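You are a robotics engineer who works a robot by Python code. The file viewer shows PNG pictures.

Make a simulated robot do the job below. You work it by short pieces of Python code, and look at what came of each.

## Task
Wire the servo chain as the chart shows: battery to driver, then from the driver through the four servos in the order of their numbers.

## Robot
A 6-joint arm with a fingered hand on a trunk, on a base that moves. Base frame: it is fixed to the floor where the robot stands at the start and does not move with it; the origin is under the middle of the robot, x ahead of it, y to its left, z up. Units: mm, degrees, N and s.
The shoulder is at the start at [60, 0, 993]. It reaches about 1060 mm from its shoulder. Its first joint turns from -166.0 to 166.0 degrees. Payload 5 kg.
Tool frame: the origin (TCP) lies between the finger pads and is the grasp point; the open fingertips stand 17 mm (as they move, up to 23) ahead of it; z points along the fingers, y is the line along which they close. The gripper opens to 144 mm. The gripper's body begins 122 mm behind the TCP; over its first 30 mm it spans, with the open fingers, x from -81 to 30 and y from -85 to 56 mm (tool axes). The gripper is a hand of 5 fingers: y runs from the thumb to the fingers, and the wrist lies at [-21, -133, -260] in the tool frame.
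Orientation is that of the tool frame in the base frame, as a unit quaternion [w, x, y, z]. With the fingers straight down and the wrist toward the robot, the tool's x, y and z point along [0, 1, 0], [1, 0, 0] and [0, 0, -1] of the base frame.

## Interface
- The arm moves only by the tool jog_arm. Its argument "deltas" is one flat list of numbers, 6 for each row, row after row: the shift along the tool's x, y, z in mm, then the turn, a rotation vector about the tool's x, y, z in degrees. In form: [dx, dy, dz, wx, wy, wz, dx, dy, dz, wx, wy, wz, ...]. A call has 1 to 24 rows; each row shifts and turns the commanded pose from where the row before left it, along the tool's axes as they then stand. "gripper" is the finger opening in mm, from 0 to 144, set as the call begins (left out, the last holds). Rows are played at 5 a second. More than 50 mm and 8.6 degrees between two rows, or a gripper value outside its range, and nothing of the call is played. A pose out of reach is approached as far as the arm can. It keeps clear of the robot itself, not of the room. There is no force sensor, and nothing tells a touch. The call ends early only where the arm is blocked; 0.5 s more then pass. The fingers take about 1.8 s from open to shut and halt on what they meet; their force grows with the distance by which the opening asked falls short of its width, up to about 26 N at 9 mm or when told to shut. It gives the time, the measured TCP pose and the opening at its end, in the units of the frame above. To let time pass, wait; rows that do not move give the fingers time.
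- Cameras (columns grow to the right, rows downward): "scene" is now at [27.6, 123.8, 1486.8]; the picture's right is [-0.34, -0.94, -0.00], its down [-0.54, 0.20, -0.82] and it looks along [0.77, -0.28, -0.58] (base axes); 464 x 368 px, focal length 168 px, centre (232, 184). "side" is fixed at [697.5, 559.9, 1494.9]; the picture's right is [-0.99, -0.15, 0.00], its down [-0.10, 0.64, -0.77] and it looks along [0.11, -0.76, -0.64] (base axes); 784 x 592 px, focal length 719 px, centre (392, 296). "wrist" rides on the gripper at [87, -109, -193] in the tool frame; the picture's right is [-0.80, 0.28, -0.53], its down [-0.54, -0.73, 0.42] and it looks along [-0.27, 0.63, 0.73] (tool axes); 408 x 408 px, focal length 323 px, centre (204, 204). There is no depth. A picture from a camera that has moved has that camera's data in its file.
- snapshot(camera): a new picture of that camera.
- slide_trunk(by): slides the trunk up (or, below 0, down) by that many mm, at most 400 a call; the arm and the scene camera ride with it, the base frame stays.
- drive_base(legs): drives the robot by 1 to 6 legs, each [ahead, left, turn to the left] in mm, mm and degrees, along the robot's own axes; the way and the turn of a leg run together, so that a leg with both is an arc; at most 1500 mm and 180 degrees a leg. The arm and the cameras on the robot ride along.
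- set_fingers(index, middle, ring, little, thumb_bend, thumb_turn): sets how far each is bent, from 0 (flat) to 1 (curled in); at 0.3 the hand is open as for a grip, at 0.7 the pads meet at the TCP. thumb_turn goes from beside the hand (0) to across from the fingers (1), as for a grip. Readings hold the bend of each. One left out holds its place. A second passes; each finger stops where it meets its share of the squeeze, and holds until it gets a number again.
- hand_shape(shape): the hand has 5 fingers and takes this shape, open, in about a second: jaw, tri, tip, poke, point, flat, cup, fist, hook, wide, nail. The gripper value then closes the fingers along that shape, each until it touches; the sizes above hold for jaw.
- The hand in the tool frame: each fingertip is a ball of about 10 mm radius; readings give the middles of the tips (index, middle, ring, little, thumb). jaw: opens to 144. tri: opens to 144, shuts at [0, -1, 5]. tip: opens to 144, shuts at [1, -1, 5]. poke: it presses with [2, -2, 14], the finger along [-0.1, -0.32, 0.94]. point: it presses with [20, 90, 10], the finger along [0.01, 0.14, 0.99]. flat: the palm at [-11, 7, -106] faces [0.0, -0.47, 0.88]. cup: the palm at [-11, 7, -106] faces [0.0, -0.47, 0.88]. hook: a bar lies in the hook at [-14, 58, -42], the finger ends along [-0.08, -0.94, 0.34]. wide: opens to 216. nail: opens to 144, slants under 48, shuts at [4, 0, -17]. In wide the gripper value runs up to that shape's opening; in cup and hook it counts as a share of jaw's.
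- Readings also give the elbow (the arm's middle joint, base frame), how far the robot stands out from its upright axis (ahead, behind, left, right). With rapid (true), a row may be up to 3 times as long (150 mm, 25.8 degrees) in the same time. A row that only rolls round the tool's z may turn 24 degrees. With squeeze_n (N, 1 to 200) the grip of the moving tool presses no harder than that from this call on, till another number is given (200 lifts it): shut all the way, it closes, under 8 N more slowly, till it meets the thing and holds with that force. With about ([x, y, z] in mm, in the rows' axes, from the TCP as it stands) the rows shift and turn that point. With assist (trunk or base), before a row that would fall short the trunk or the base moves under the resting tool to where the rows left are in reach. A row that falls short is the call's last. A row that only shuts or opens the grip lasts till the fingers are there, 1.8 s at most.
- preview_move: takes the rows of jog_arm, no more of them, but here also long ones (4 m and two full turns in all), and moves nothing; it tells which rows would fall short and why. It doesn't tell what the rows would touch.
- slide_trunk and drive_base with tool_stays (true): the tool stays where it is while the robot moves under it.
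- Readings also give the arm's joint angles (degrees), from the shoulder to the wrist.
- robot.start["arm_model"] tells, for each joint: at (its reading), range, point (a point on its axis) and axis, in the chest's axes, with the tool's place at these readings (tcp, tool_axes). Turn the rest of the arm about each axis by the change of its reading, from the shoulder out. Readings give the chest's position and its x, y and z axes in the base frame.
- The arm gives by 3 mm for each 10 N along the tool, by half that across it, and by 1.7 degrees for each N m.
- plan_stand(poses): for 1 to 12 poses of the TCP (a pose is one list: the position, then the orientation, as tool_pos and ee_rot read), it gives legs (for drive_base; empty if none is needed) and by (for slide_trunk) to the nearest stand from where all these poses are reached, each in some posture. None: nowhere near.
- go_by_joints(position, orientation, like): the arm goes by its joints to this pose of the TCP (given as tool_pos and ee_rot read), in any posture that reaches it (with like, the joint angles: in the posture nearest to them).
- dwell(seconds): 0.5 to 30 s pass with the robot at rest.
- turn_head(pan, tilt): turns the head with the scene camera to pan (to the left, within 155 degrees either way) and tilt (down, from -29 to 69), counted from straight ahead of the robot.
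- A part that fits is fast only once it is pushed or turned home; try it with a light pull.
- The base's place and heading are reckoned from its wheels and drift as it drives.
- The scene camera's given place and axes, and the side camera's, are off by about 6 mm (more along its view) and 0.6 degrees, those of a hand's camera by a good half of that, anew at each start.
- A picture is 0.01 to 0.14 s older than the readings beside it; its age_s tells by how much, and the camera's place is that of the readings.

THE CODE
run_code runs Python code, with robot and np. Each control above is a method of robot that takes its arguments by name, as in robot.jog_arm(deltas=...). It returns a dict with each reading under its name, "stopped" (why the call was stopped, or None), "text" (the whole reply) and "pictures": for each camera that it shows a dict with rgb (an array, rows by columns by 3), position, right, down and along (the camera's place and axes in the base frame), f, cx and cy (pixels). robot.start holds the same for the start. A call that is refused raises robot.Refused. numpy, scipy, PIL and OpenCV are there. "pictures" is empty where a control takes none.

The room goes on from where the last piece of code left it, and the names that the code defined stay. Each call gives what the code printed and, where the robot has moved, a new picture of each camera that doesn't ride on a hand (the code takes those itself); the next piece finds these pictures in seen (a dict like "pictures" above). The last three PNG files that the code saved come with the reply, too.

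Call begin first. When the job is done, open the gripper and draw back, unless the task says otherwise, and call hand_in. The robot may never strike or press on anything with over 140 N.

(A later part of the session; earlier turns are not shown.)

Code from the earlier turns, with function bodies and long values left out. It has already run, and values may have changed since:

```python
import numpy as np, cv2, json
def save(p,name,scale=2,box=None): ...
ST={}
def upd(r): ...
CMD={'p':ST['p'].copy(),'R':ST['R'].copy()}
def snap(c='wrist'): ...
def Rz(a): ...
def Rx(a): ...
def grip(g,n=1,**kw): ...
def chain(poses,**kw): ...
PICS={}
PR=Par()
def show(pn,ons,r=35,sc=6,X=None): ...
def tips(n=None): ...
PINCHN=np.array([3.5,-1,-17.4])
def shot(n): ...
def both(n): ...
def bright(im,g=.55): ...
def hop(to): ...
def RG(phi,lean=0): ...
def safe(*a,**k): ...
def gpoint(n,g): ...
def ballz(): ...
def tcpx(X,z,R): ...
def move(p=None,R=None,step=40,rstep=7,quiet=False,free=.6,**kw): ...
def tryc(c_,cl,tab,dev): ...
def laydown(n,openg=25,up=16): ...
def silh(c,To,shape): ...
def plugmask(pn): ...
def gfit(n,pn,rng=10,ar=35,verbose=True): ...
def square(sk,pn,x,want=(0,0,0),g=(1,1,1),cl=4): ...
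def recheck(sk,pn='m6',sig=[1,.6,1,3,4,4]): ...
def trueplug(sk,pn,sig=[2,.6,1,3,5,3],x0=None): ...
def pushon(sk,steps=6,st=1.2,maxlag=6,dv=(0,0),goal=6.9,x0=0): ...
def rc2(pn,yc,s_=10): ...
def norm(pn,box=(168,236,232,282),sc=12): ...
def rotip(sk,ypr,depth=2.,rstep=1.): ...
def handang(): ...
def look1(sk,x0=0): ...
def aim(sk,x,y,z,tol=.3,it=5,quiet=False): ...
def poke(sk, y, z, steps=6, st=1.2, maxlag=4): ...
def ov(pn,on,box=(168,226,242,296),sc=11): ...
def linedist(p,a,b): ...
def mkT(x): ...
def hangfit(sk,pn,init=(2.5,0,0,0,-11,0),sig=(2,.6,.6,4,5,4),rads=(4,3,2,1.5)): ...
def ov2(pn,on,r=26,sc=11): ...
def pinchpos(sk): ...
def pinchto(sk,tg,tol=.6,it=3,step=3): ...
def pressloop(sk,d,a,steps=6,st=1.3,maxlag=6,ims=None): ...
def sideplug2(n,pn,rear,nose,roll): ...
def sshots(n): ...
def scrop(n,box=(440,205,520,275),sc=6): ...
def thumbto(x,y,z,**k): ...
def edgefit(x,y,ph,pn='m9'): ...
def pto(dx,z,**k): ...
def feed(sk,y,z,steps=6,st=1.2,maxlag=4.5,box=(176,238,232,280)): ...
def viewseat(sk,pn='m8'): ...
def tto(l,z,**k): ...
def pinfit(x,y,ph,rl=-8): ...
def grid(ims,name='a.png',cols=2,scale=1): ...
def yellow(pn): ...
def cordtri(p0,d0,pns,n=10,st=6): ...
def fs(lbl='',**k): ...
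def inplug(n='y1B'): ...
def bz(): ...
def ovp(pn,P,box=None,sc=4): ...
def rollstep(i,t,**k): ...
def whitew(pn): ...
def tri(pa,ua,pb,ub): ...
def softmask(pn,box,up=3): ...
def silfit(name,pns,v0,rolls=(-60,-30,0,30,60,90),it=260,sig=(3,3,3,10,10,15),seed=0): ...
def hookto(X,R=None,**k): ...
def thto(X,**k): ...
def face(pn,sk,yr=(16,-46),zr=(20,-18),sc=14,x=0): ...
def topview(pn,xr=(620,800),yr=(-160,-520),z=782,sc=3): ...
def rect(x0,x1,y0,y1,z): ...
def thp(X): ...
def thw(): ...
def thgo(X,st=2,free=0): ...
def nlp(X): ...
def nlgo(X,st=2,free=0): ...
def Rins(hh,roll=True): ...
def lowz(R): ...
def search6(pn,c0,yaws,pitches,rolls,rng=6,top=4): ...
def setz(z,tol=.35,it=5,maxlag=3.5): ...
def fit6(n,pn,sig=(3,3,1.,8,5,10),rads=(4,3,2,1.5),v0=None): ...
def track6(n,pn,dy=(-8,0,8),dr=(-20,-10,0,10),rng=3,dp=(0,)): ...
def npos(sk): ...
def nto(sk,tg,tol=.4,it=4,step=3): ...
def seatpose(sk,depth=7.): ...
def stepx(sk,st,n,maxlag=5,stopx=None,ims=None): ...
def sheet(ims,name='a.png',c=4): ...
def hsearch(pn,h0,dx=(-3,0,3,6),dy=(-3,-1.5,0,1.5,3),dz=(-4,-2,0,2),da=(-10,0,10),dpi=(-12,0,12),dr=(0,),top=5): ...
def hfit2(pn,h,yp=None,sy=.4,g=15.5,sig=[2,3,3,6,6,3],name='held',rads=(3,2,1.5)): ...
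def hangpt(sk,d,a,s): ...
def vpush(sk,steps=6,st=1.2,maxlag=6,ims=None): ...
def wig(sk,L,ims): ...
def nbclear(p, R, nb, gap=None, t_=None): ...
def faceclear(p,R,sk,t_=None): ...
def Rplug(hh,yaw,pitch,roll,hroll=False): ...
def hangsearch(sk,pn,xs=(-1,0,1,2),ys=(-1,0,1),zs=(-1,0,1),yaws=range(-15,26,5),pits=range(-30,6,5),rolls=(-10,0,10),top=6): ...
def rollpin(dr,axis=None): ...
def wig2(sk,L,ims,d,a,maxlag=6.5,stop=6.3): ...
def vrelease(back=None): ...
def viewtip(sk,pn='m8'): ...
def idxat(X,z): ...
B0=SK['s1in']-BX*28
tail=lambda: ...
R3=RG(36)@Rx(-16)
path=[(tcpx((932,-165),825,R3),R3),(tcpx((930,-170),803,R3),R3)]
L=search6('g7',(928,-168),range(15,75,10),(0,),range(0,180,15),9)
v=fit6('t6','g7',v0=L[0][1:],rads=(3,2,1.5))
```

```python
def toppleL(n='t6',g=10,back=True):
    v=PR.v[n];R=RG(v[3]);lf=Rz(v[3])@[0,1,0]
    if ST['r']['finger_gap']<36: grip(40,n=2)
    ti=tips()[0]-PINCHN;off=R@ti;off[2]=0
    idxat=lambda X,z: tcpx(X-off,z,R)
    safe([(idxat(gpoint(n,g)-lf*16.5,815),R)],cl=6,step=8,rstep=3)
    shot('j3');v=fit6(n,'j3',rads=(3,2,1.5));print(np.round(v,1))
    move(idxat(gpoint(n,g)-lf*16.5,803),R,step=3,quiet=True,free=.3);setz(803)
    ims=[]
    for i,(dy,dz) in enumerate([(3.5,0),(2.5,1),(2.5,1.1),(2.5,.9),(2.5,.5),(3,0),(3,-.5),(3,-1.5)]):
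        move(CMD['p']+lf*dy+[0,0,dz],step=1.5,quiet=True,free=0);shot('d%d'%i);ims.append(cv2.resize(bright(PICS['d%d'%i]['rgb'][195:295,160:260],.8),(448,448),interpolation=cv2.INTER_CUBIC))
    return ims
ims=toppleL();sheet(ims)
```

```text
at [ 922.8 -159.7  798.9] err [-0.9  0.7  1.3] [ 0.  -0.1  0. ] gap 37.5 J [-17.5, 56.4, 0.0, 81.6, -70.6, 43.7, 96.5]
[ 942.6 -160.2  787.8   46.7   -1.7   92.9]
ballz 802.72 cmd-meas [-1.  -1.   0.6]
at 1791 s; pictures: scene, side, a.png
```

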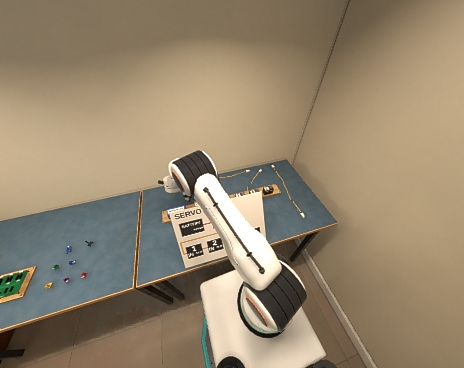

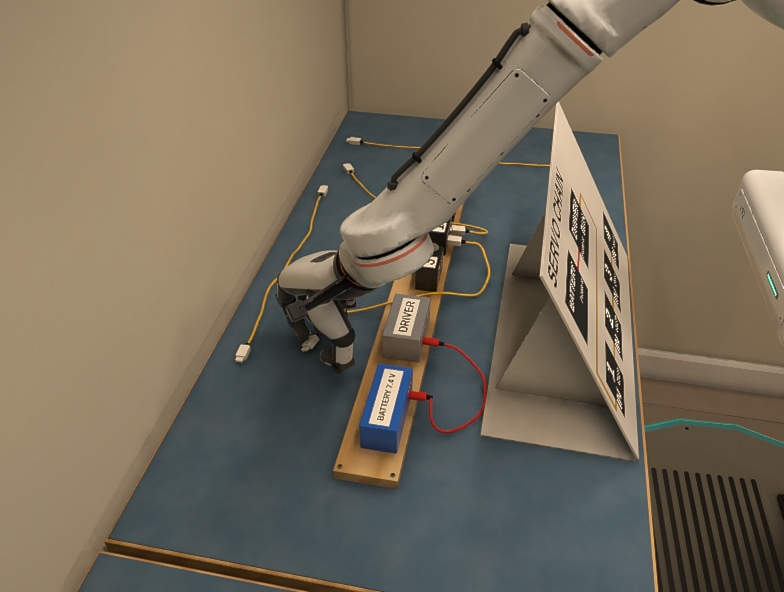

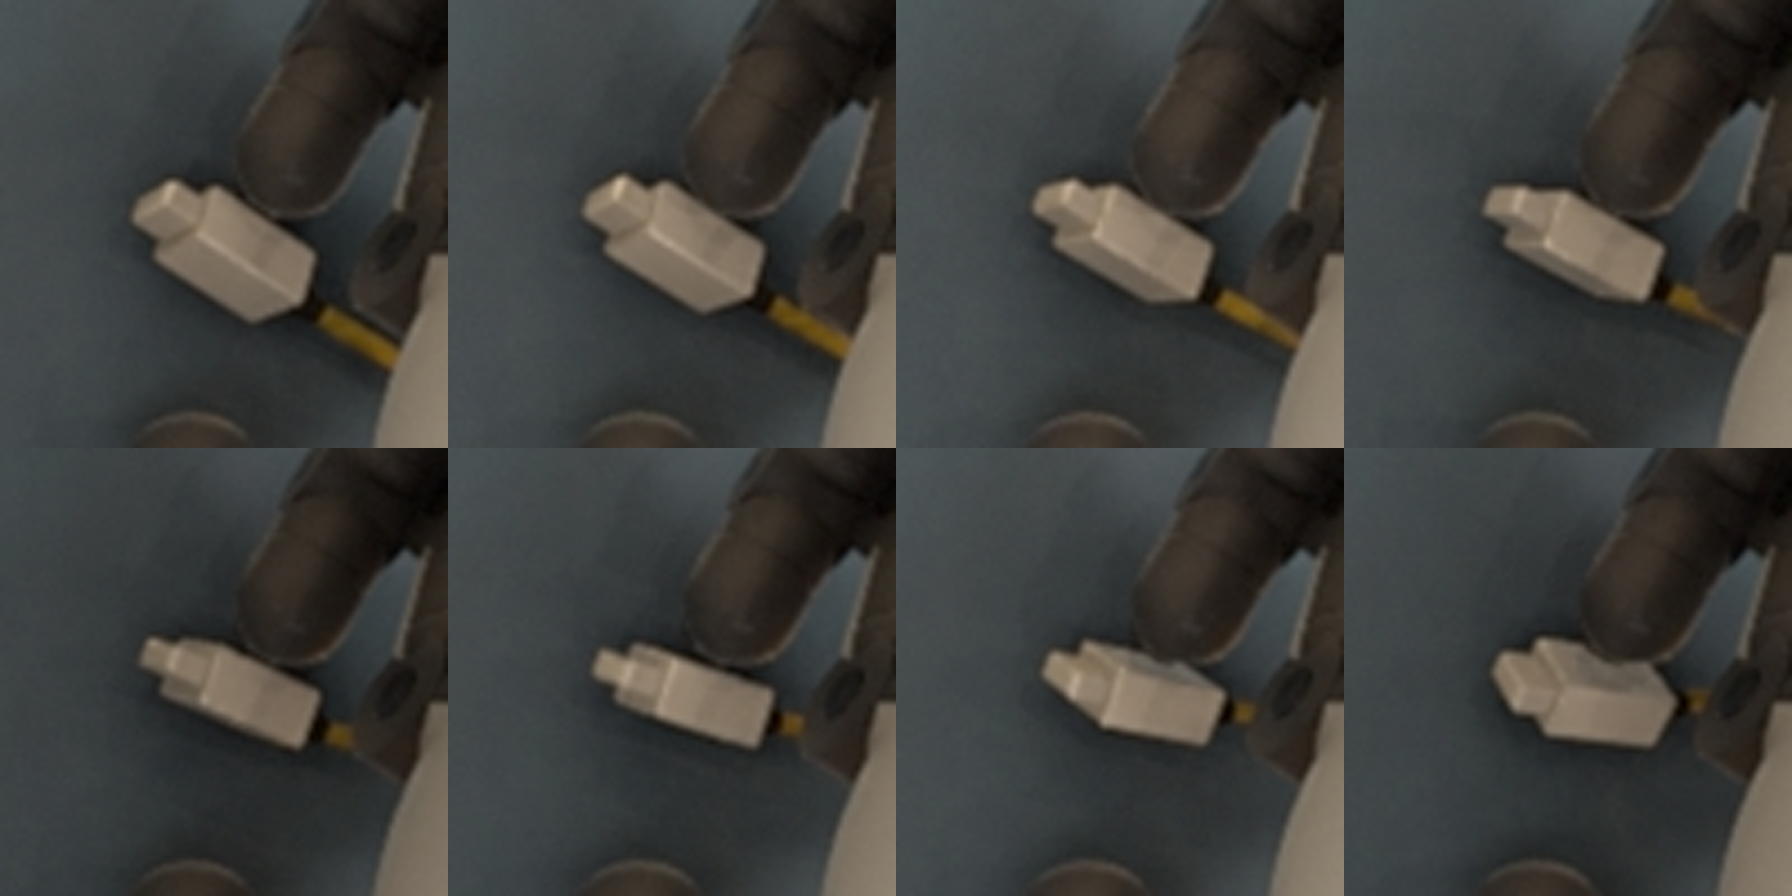

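```python
lf=Rz(55)@[0,1,0];ims=[]
for i,(dy,dz) in enumerate([(2,-2),(1.5,-2),(.5,-1.5),(0,-1)]):
    move(CMD['p']+lf*dy+[0,0,dz],step=1.5,quiet=True,free=0);shot('d%d'%i);ims.append(cv2.resize(bright(PICS['d%d'%i]['rgb'][195:295,160:260],.8),(448,448),interpolation=cv2.INTER_CUBIC));print(ballz(),np.round(CMD['p']-ST['p'],1))
upd(robot.dwell(seconds=20))
for i,dz in enumerate([2,2,3,8]):
    move(CMD['p']+[0,0,dz],step=1,quiet=True,free=0);shot('d%d'%i);ims.append(cv2.resize(bright(PICS['d%d'%i]['rgb'][195:295,160:260],.8),(448,448),interpolation=cv2.INTER_CUBIC))
sheet(ims)
```

```text
801.8111402272659 [-0.5 -0.1  1. ]
801.0065051554532 [-1.  -0.1 -0.2]
800.7056049099178 [-1.6  0.3 -1.4]
800.8157151115921 [-1.4  0.2 -2.5]
at 1819 s; pictures: scene, side, a.png
```

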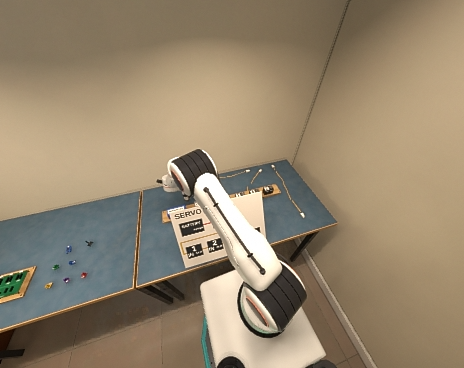

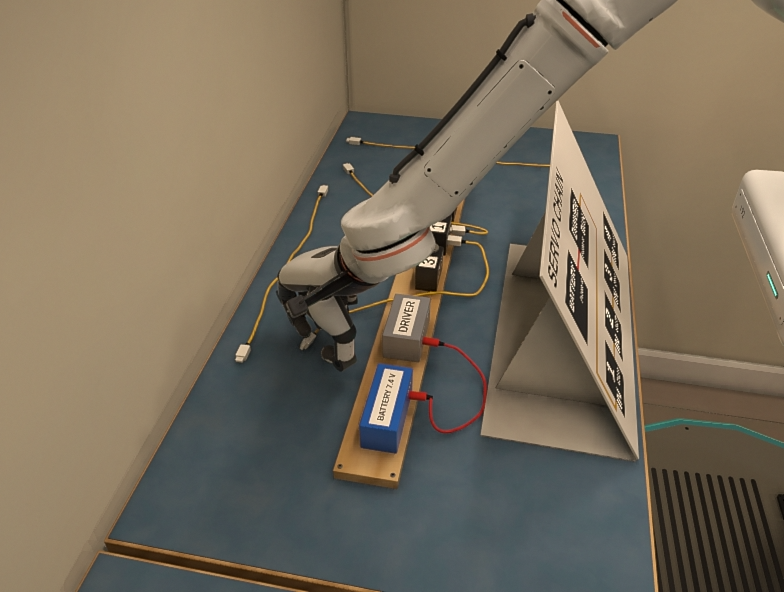

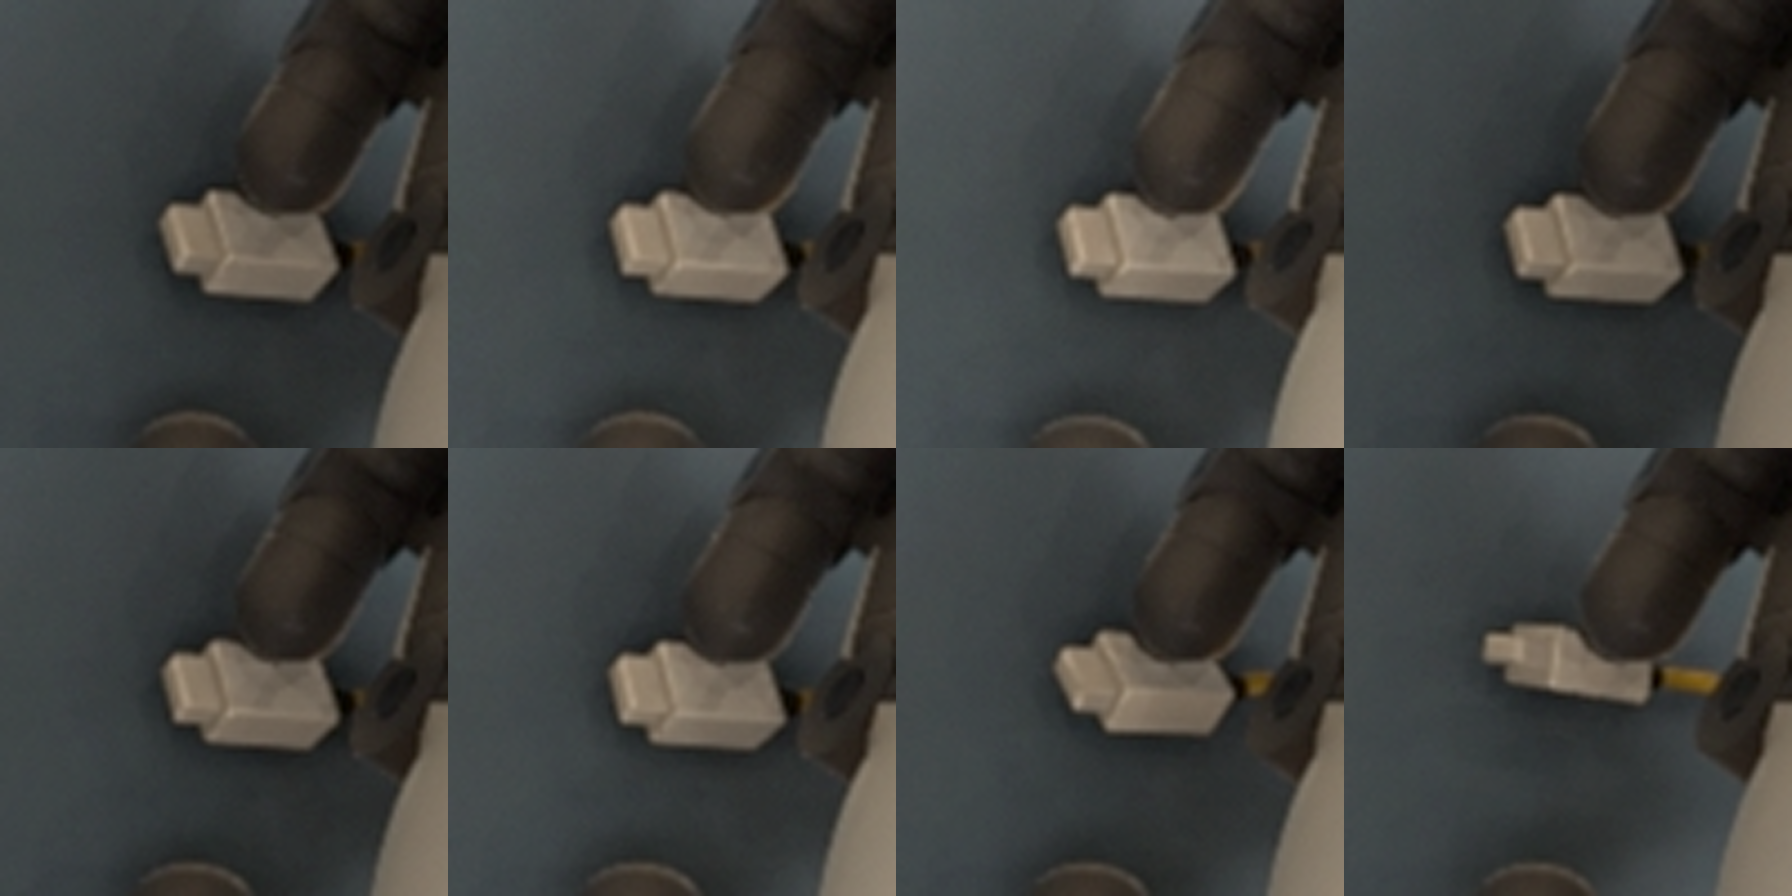

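```python
move(CMD['p']+[0,0,12]-lf*22,step=4,quiet=True);upd(robot.dwell(seconds=.6));both('j4')
L=search6('j4',(922,-160),range(45,90,8),(0,),range(0,120,15),12)
v=fit6('t6','j4',v0=L[0][1:],rads=(3,2,1.5));print(np.round(L[0],1),np.round(v,1));save(bright(show('j4',['t6'],60,7),.8),'b.png',1);save(PICS['Sj4'],'c.png',4,(280,200,520,400))
```

```text
[ 457.   928.9 -152.7  788.3   69.     0.    60. ] [ 929.6 -152.1  788.2   71.5   -2.4   60.6]
at 1821 s; pictures: scene, side, b.png, c.png
```

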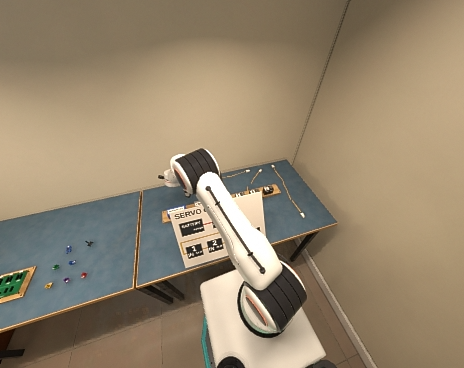

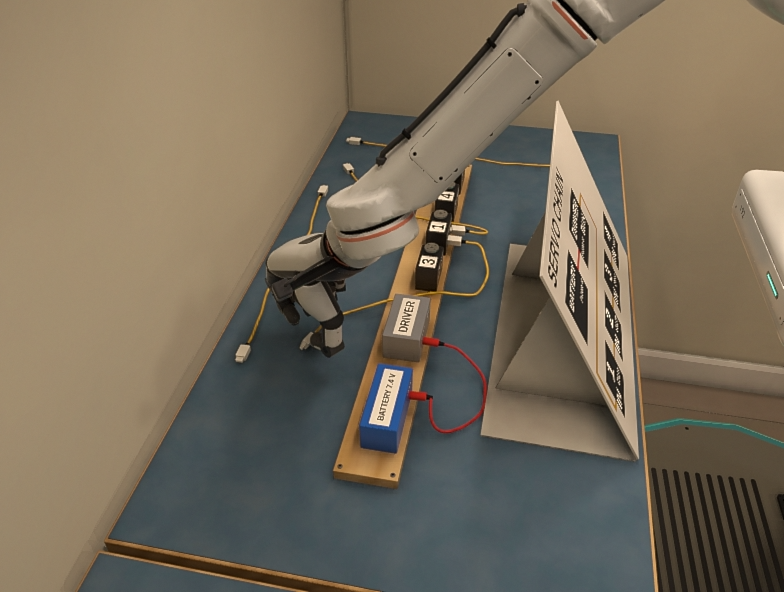

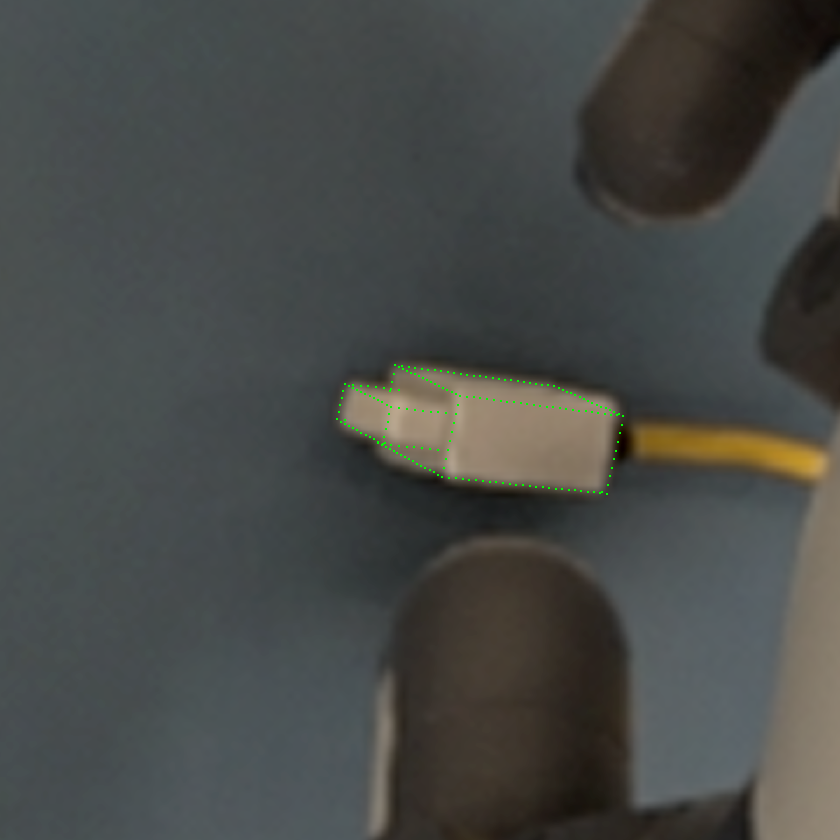

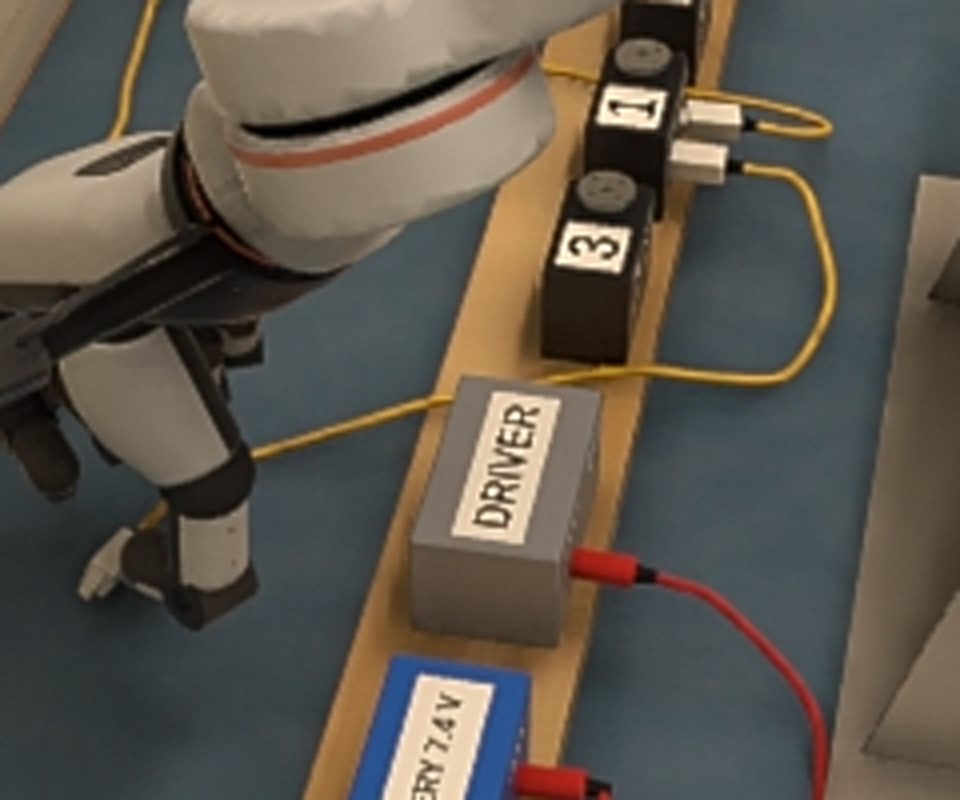

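```python
import time, inspect
P,Q=both('k0');Sx=snap('scene')
save(bright(P['rgb'],.8),'a.png',3);save(Q['rgb'],'b.png',2);save(Sx['rgb'],'c.png',3)
print(ST['p'],ST['r']['finger_gap'],ballz(),PR.v['t6'])
```

```text
[ 922.5 -153.7  806.7] 40.7 824.1034095513459 [ 929.6 -152.1  788.2   71.5   -2.4   60.6]
at 1821 s; pictures: a.png, b.png, c.png
```

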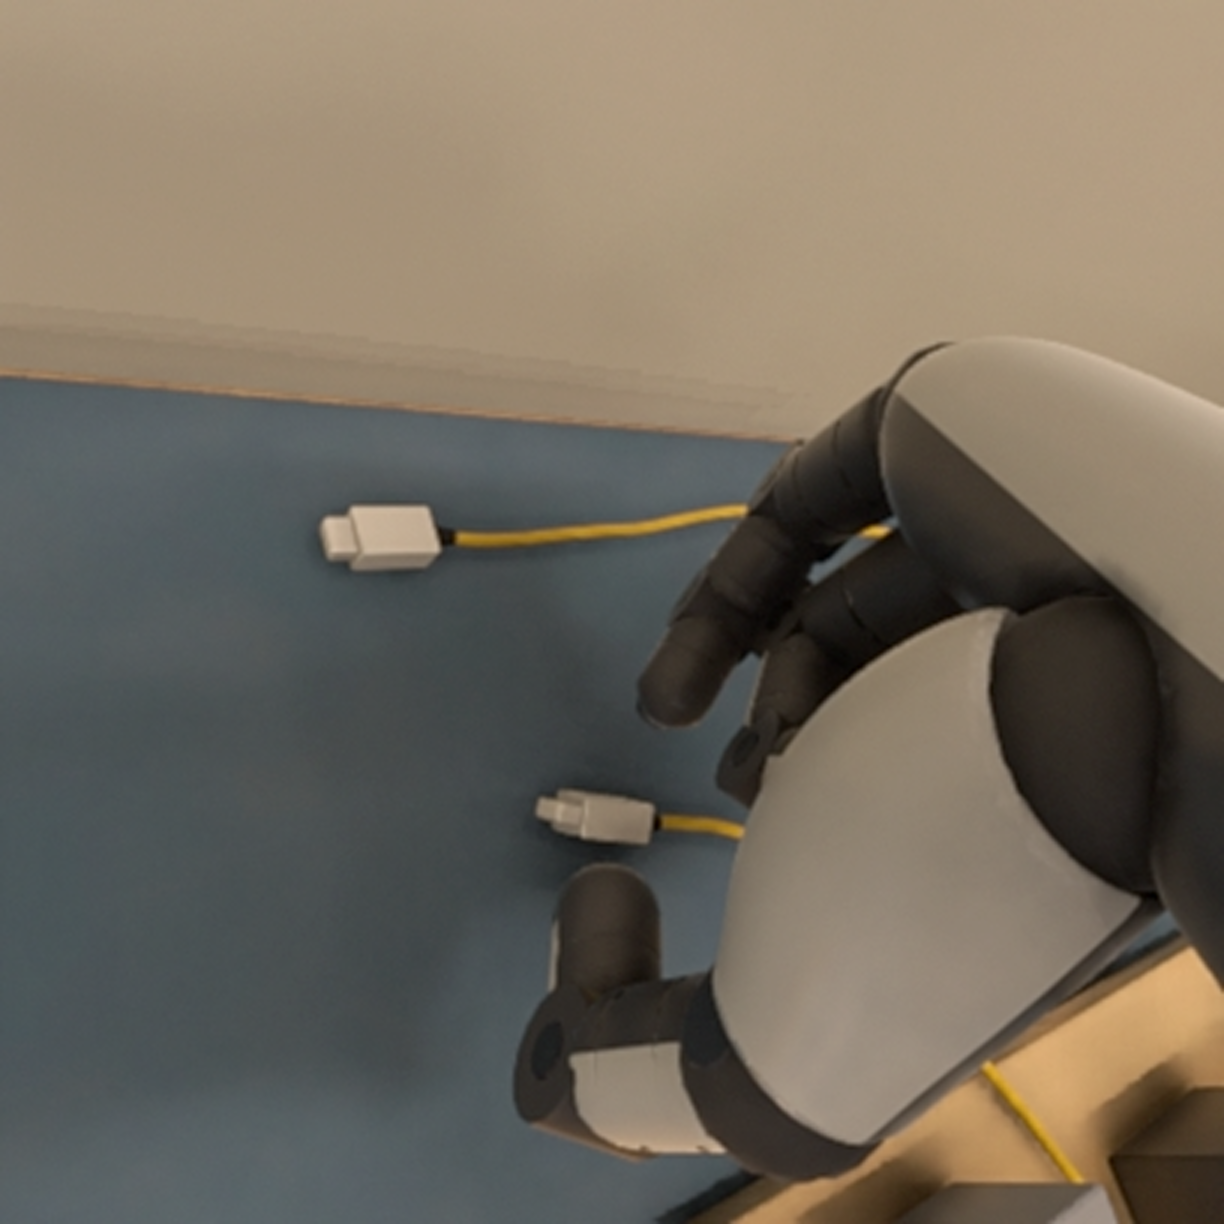

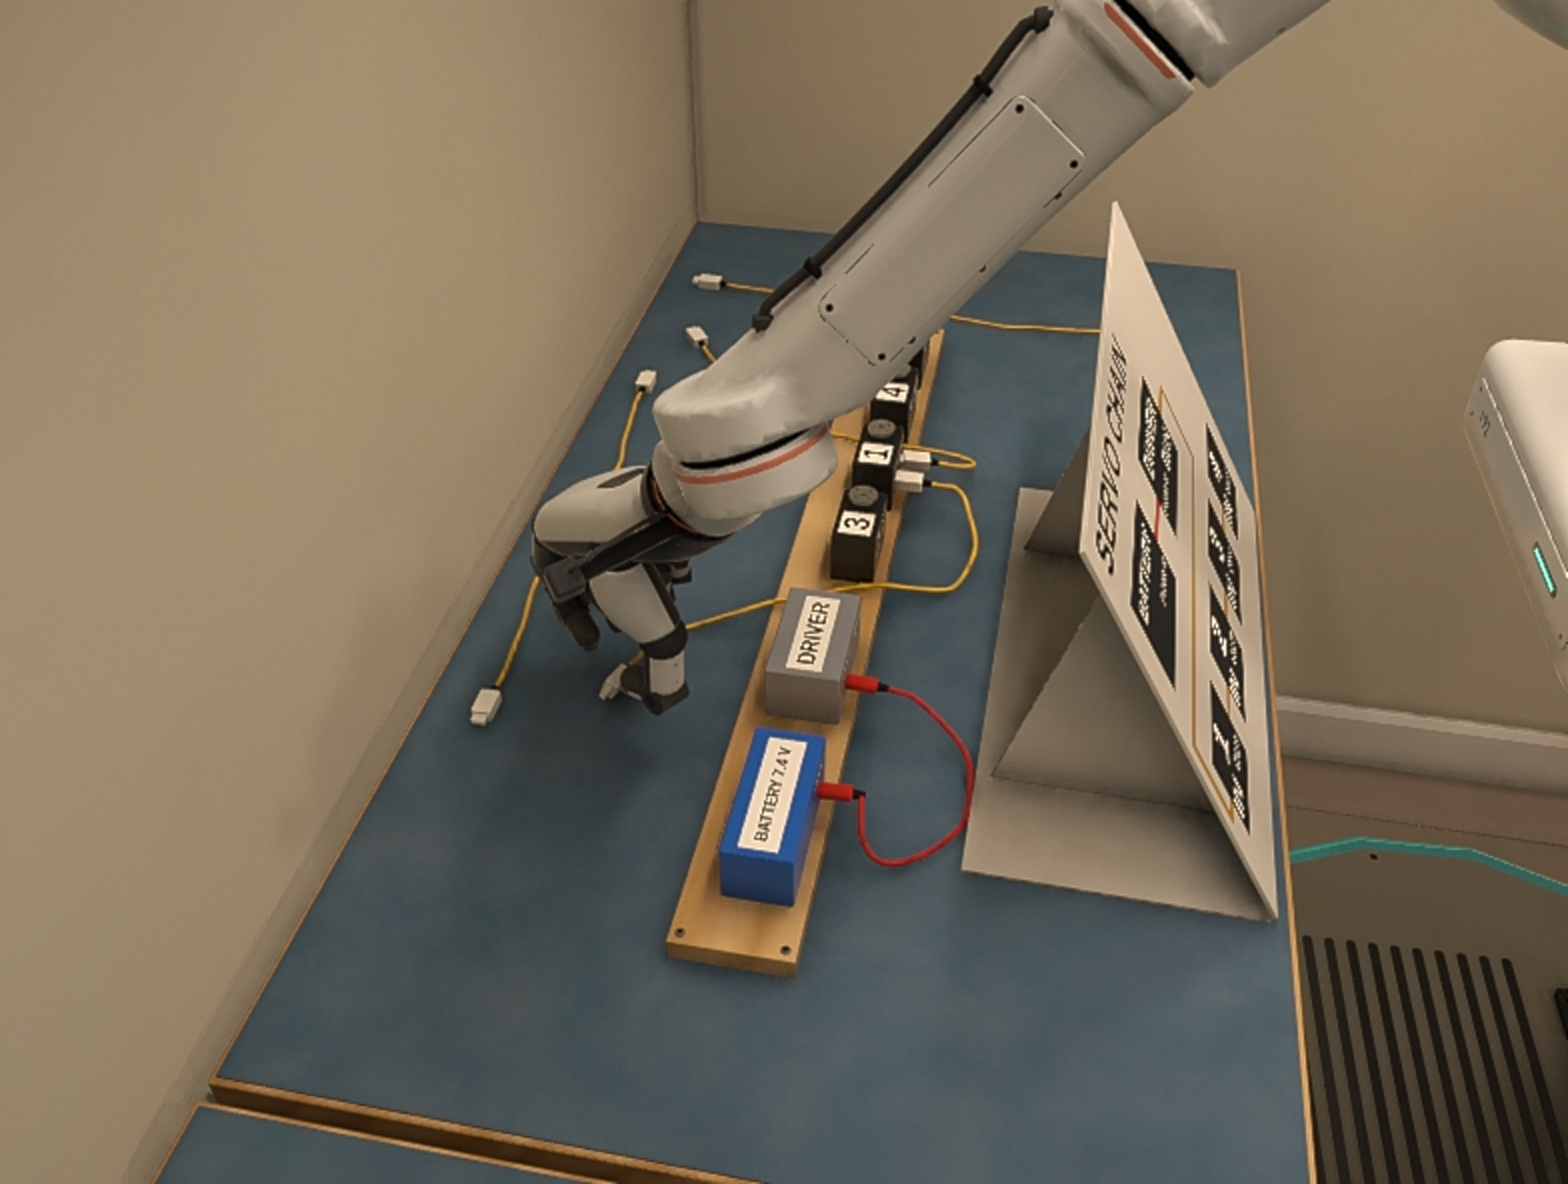

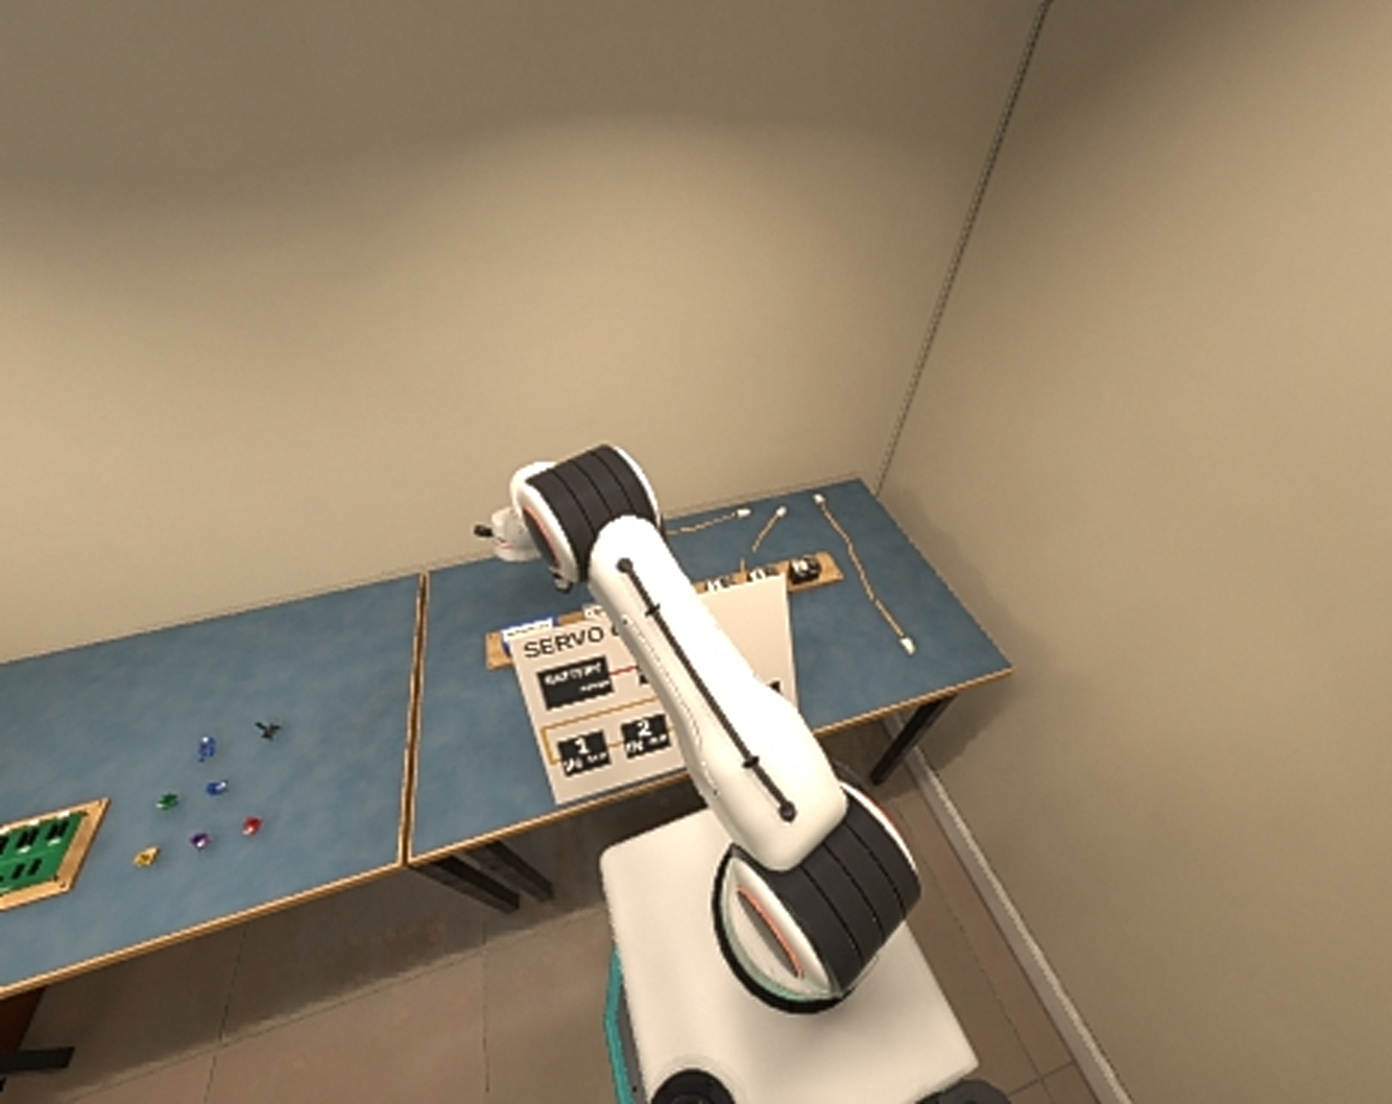

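```python
ims=toppleL('t6',10)
print(ballz(),np.round(CMD['p']-ST['p'],1))
sheet(ims,'a.png',4)
```

```text
at [ 914.  -158.1  798.4] err [2.  0.9 0.8] [-0.2 -0.1 -0. ] gap 40.7 J [-13.7, 51.4, 0.0, 92.3, -85.4, 22.2, 100.0]
[ 930.7 -150.4  789.3   70.9   -5.1   65.6]
ballz 802.89 cmd-meas [0.2 0.  0.1]
802.4884414696463 [ 1.1 -0.   2. ]
at 1832 s; pictures: scene, side, a.png
```

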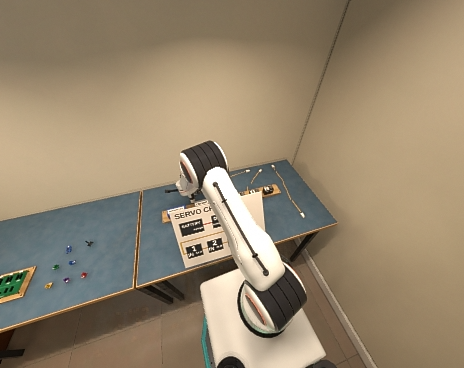

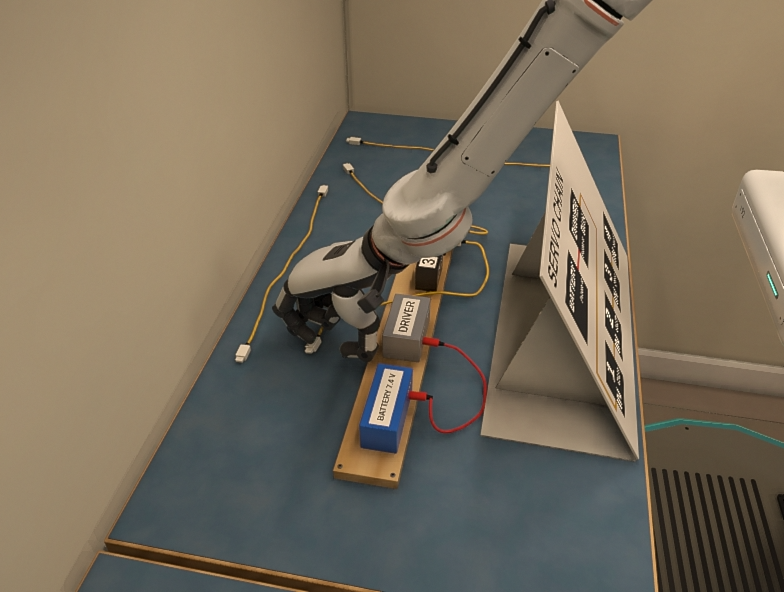

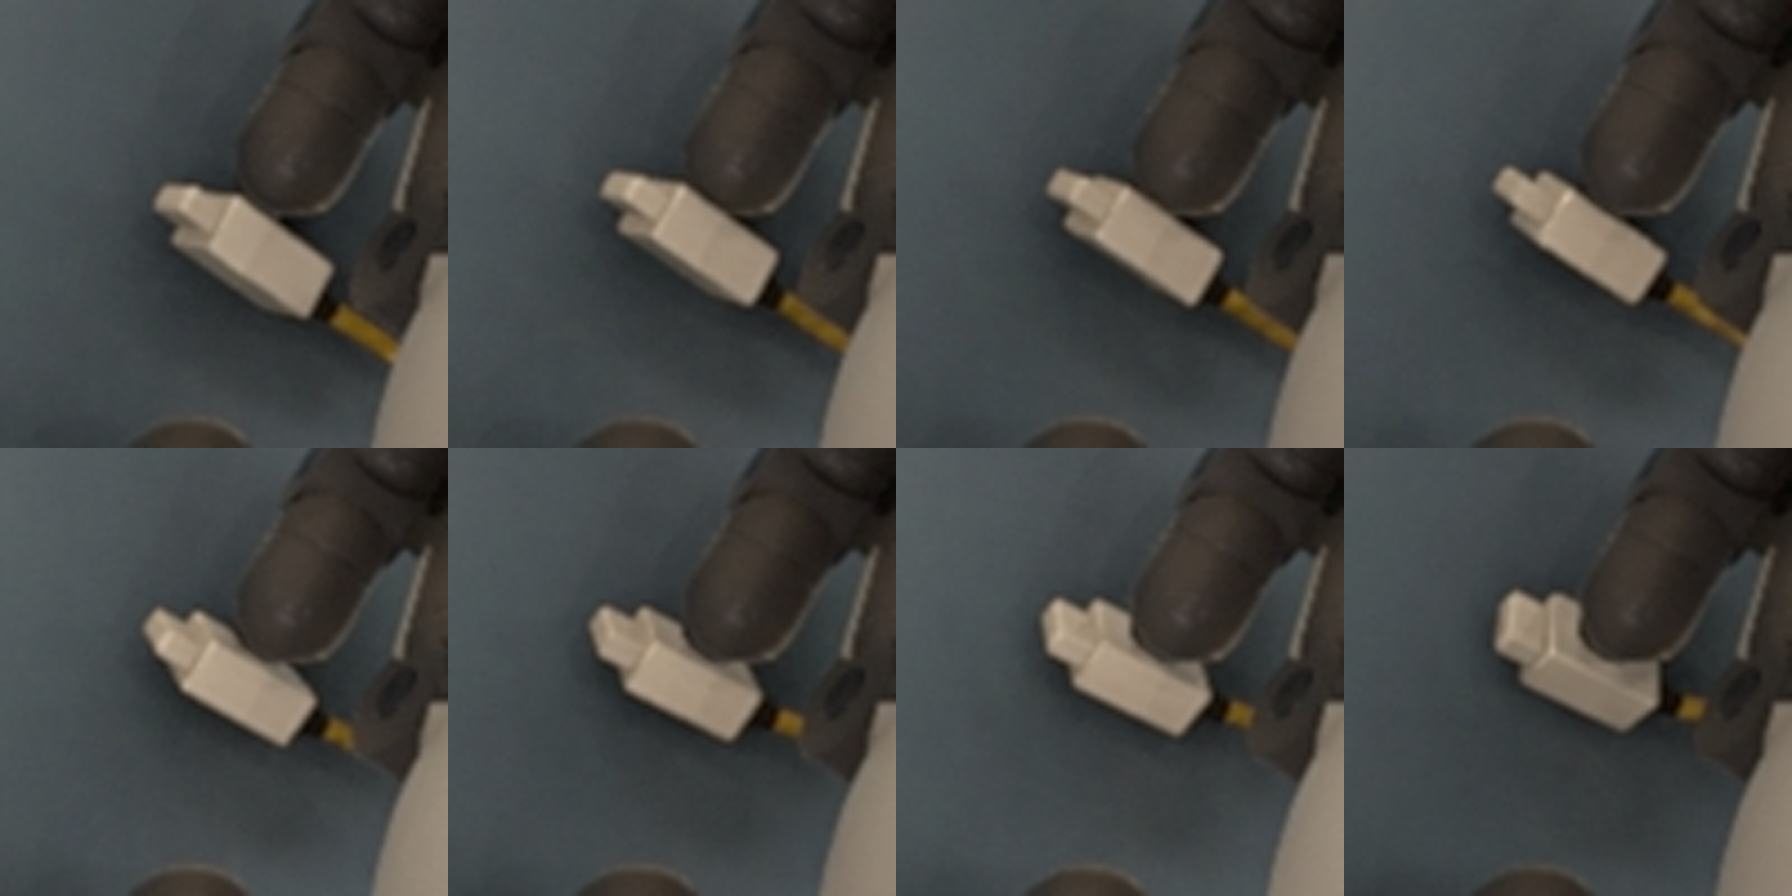

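```python
def cr(n,box=(160,195,260,295),s=448):
    shot(n);return cv2.resize(bright(PICS[n]['rgb'][box[1]:box[3],box[0]:box[2]],.8),(s,s),interpolation=cv2.INTER_CUBIC)
ims=[]
for i in range(3):
    move(CMD['p']+[0,0,-1.5],step=1.5,quiet=True,free=0);ims.append(cr('d%d'%i));print(round(ballz(),1),np.round(CMD['p']-ST['p'],1))
sheet(ims,'a.png',3)
```

```text
802.1 [0.5 0.6 0.9]
802.7 [-0.   0.6 -1.2]
802.5 [-0.3  0.7 -2.5]
at 1833 s; pictures: scene, side, a.png
```

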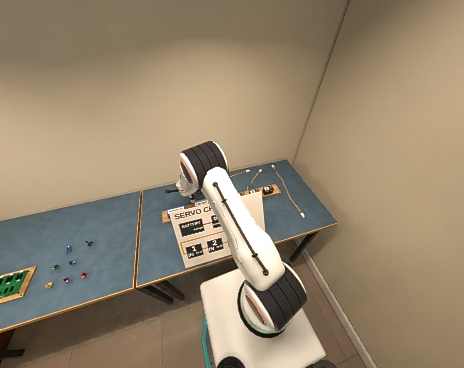

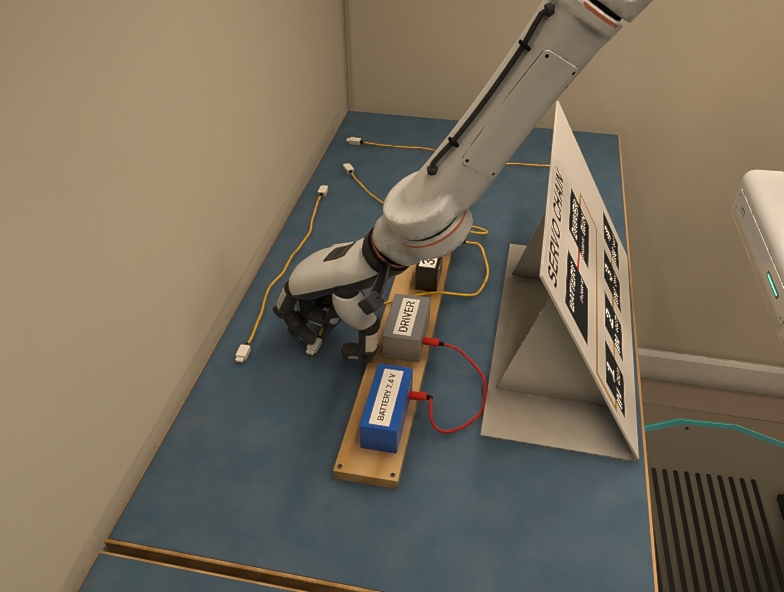

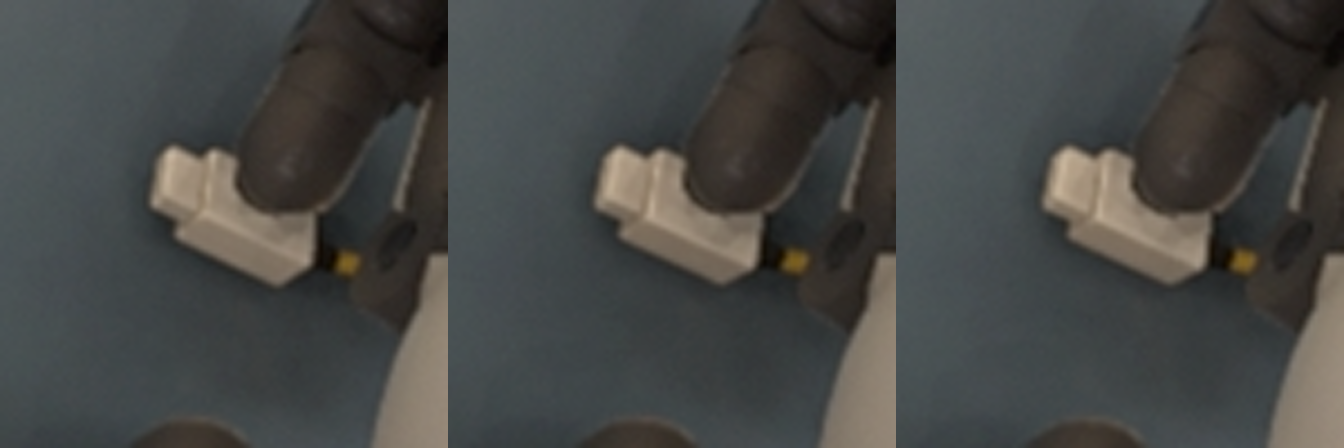

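```python
t0=time.time()
move(CMD['p']+[0,0,1.0],step=1.5,quiet=True,free=0)
for i in range(4): upd(robot.dwell(seconds=30))
print('wall',time.time()-t0)
ims=[cr('d0')]
for i in range(7):
    move(CMD['p']+[0,0,1.5],step=1.5,quiet=True,free=0);ims.append(cr('d%d'%(i+1)));print(round(ballz(),1),np.round(CMD['p']-ST['p'],1))
sheet(ims,'a.png',4)
```

```text
wall 126.63372731208801
801.2 [1.  0.6 1.3]
802.9 [-0.3  0.1  1.1]
803.6 [1.2 0.6 1.9]
806.2 [-0.9  1.6  0.8]
807.4 [0.7 1.3 1.1]
809.9 [0.7 1.5 0.1]
810.1 [0.7 1.3 1.4]
at 1957 s; pictures: scene, side, a.png
```

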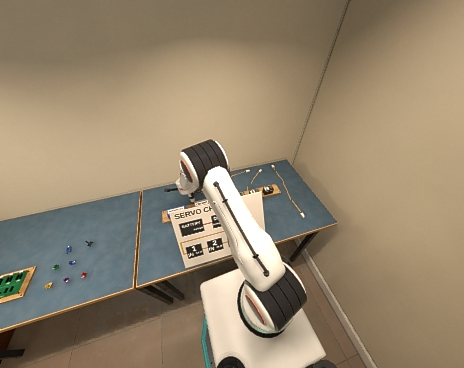

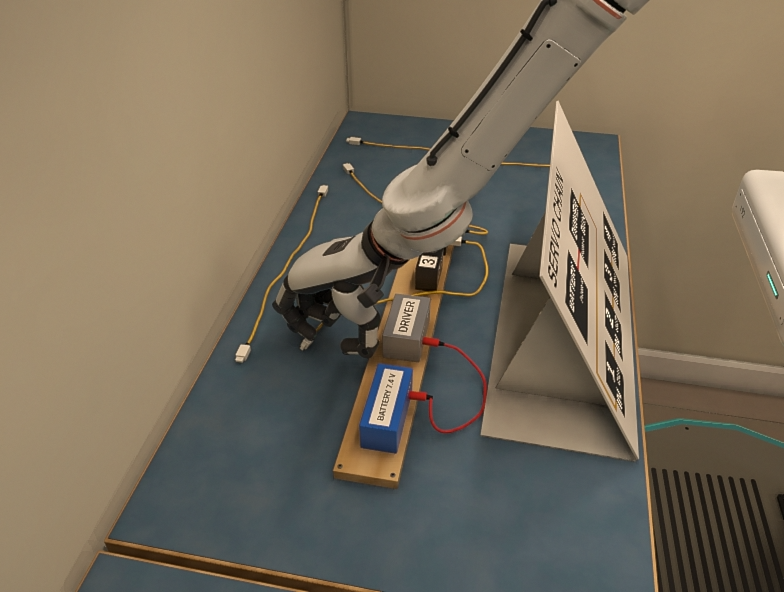

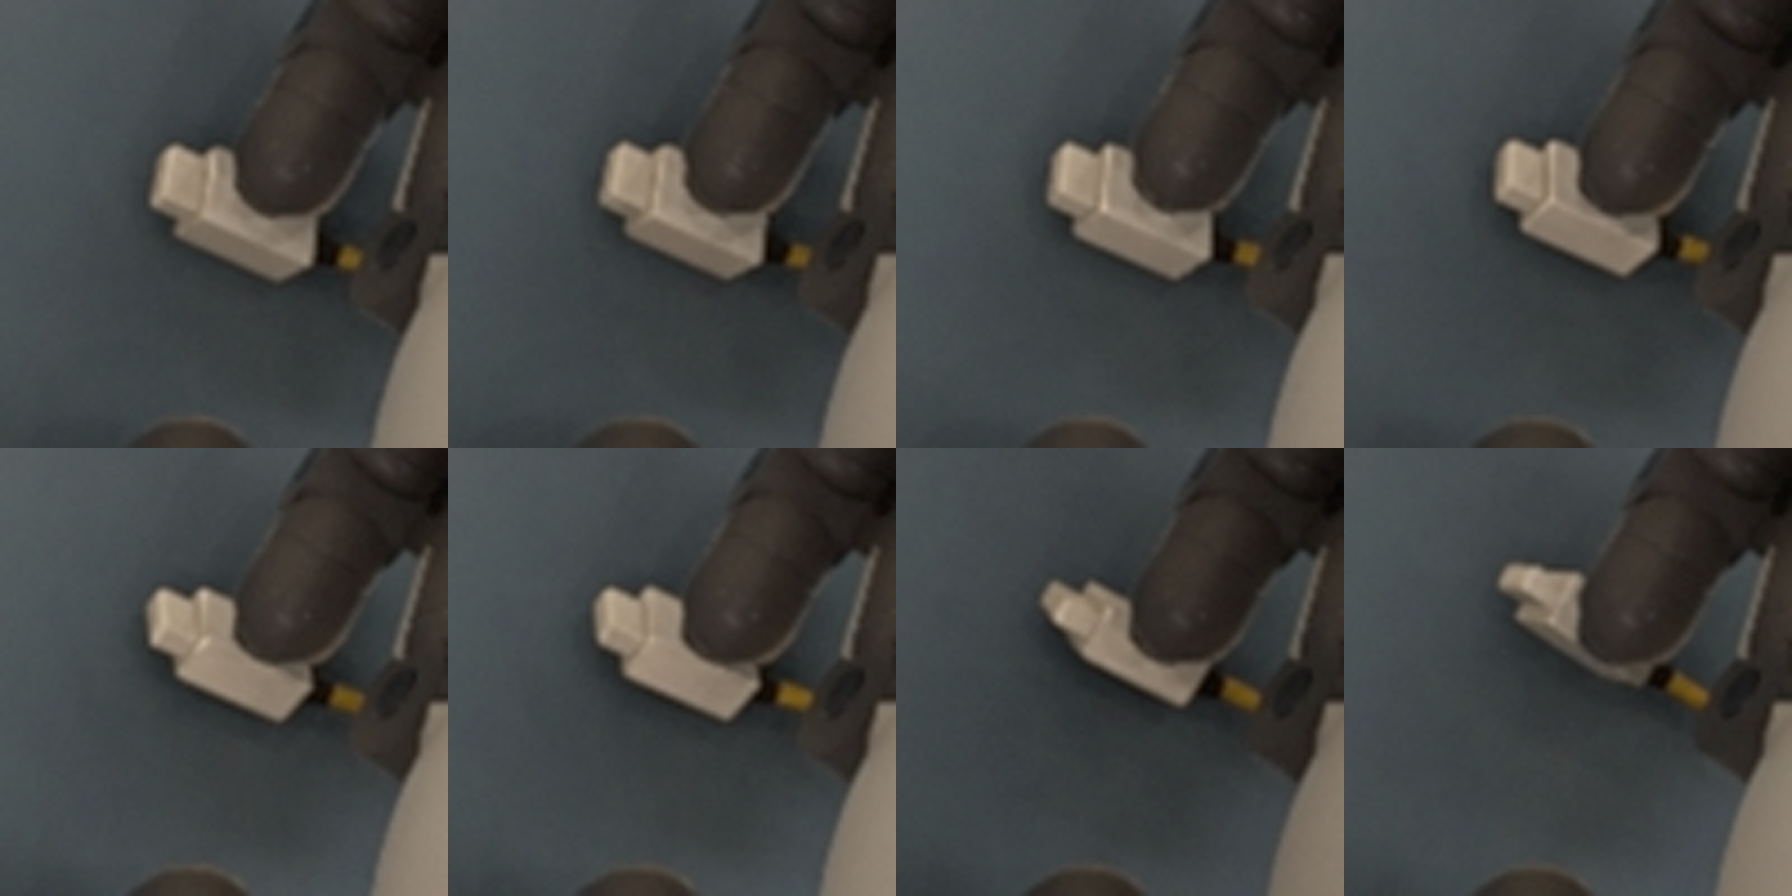

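```python
move(CMD['p']+[0,0,10],step=4,quiet=True)
v=PR.v['t6'];R=RG(v[3])
move(tcpx(gpoint('t6',24),816,R),R,step=8,quiet=True)
shot('j3');v=track6('t6','j3',dy=(-8,0,8),dr=(-10,0,10,20,28),rng=6);print(np.round(v,1))
im1=bright(show('j3',['t6'],40,7),.8)
T={}
for g in [20,13,9,4]:
    grip(g,n=3,squeeze_n=6);T[g]=tips();print(g,ST['r']['finger_gap'],np.round(T[g],1).tolist())
shot('j4');save(bright(PICS['j4']['rgb'],.8),'b.png',6,(130,170,300,340))
sheet([im1],'a.png',1);print(PINCHN)
```

```text
[ 928.6 -151.6  790.3   77.1   -3.4   60.5]
20 19.3 [[3.6, 18.8, -16.1], [3.3, -21.8, -18.4]]
13 13.2 [[4.0, 17.7, -15.7], [2.6, -18.3, -17.6]]
9 9.8 [[3.5, 14.8, -15.9], [3.6, -16.3, -18.4]]
4 4.2 [[5.4, 11.5, -16.0], [3.3, -12.9, -18.0]]
[  3.5  -1.  -17.4]
at 1965 s; pictures: scene, side, b.png, a.png
```

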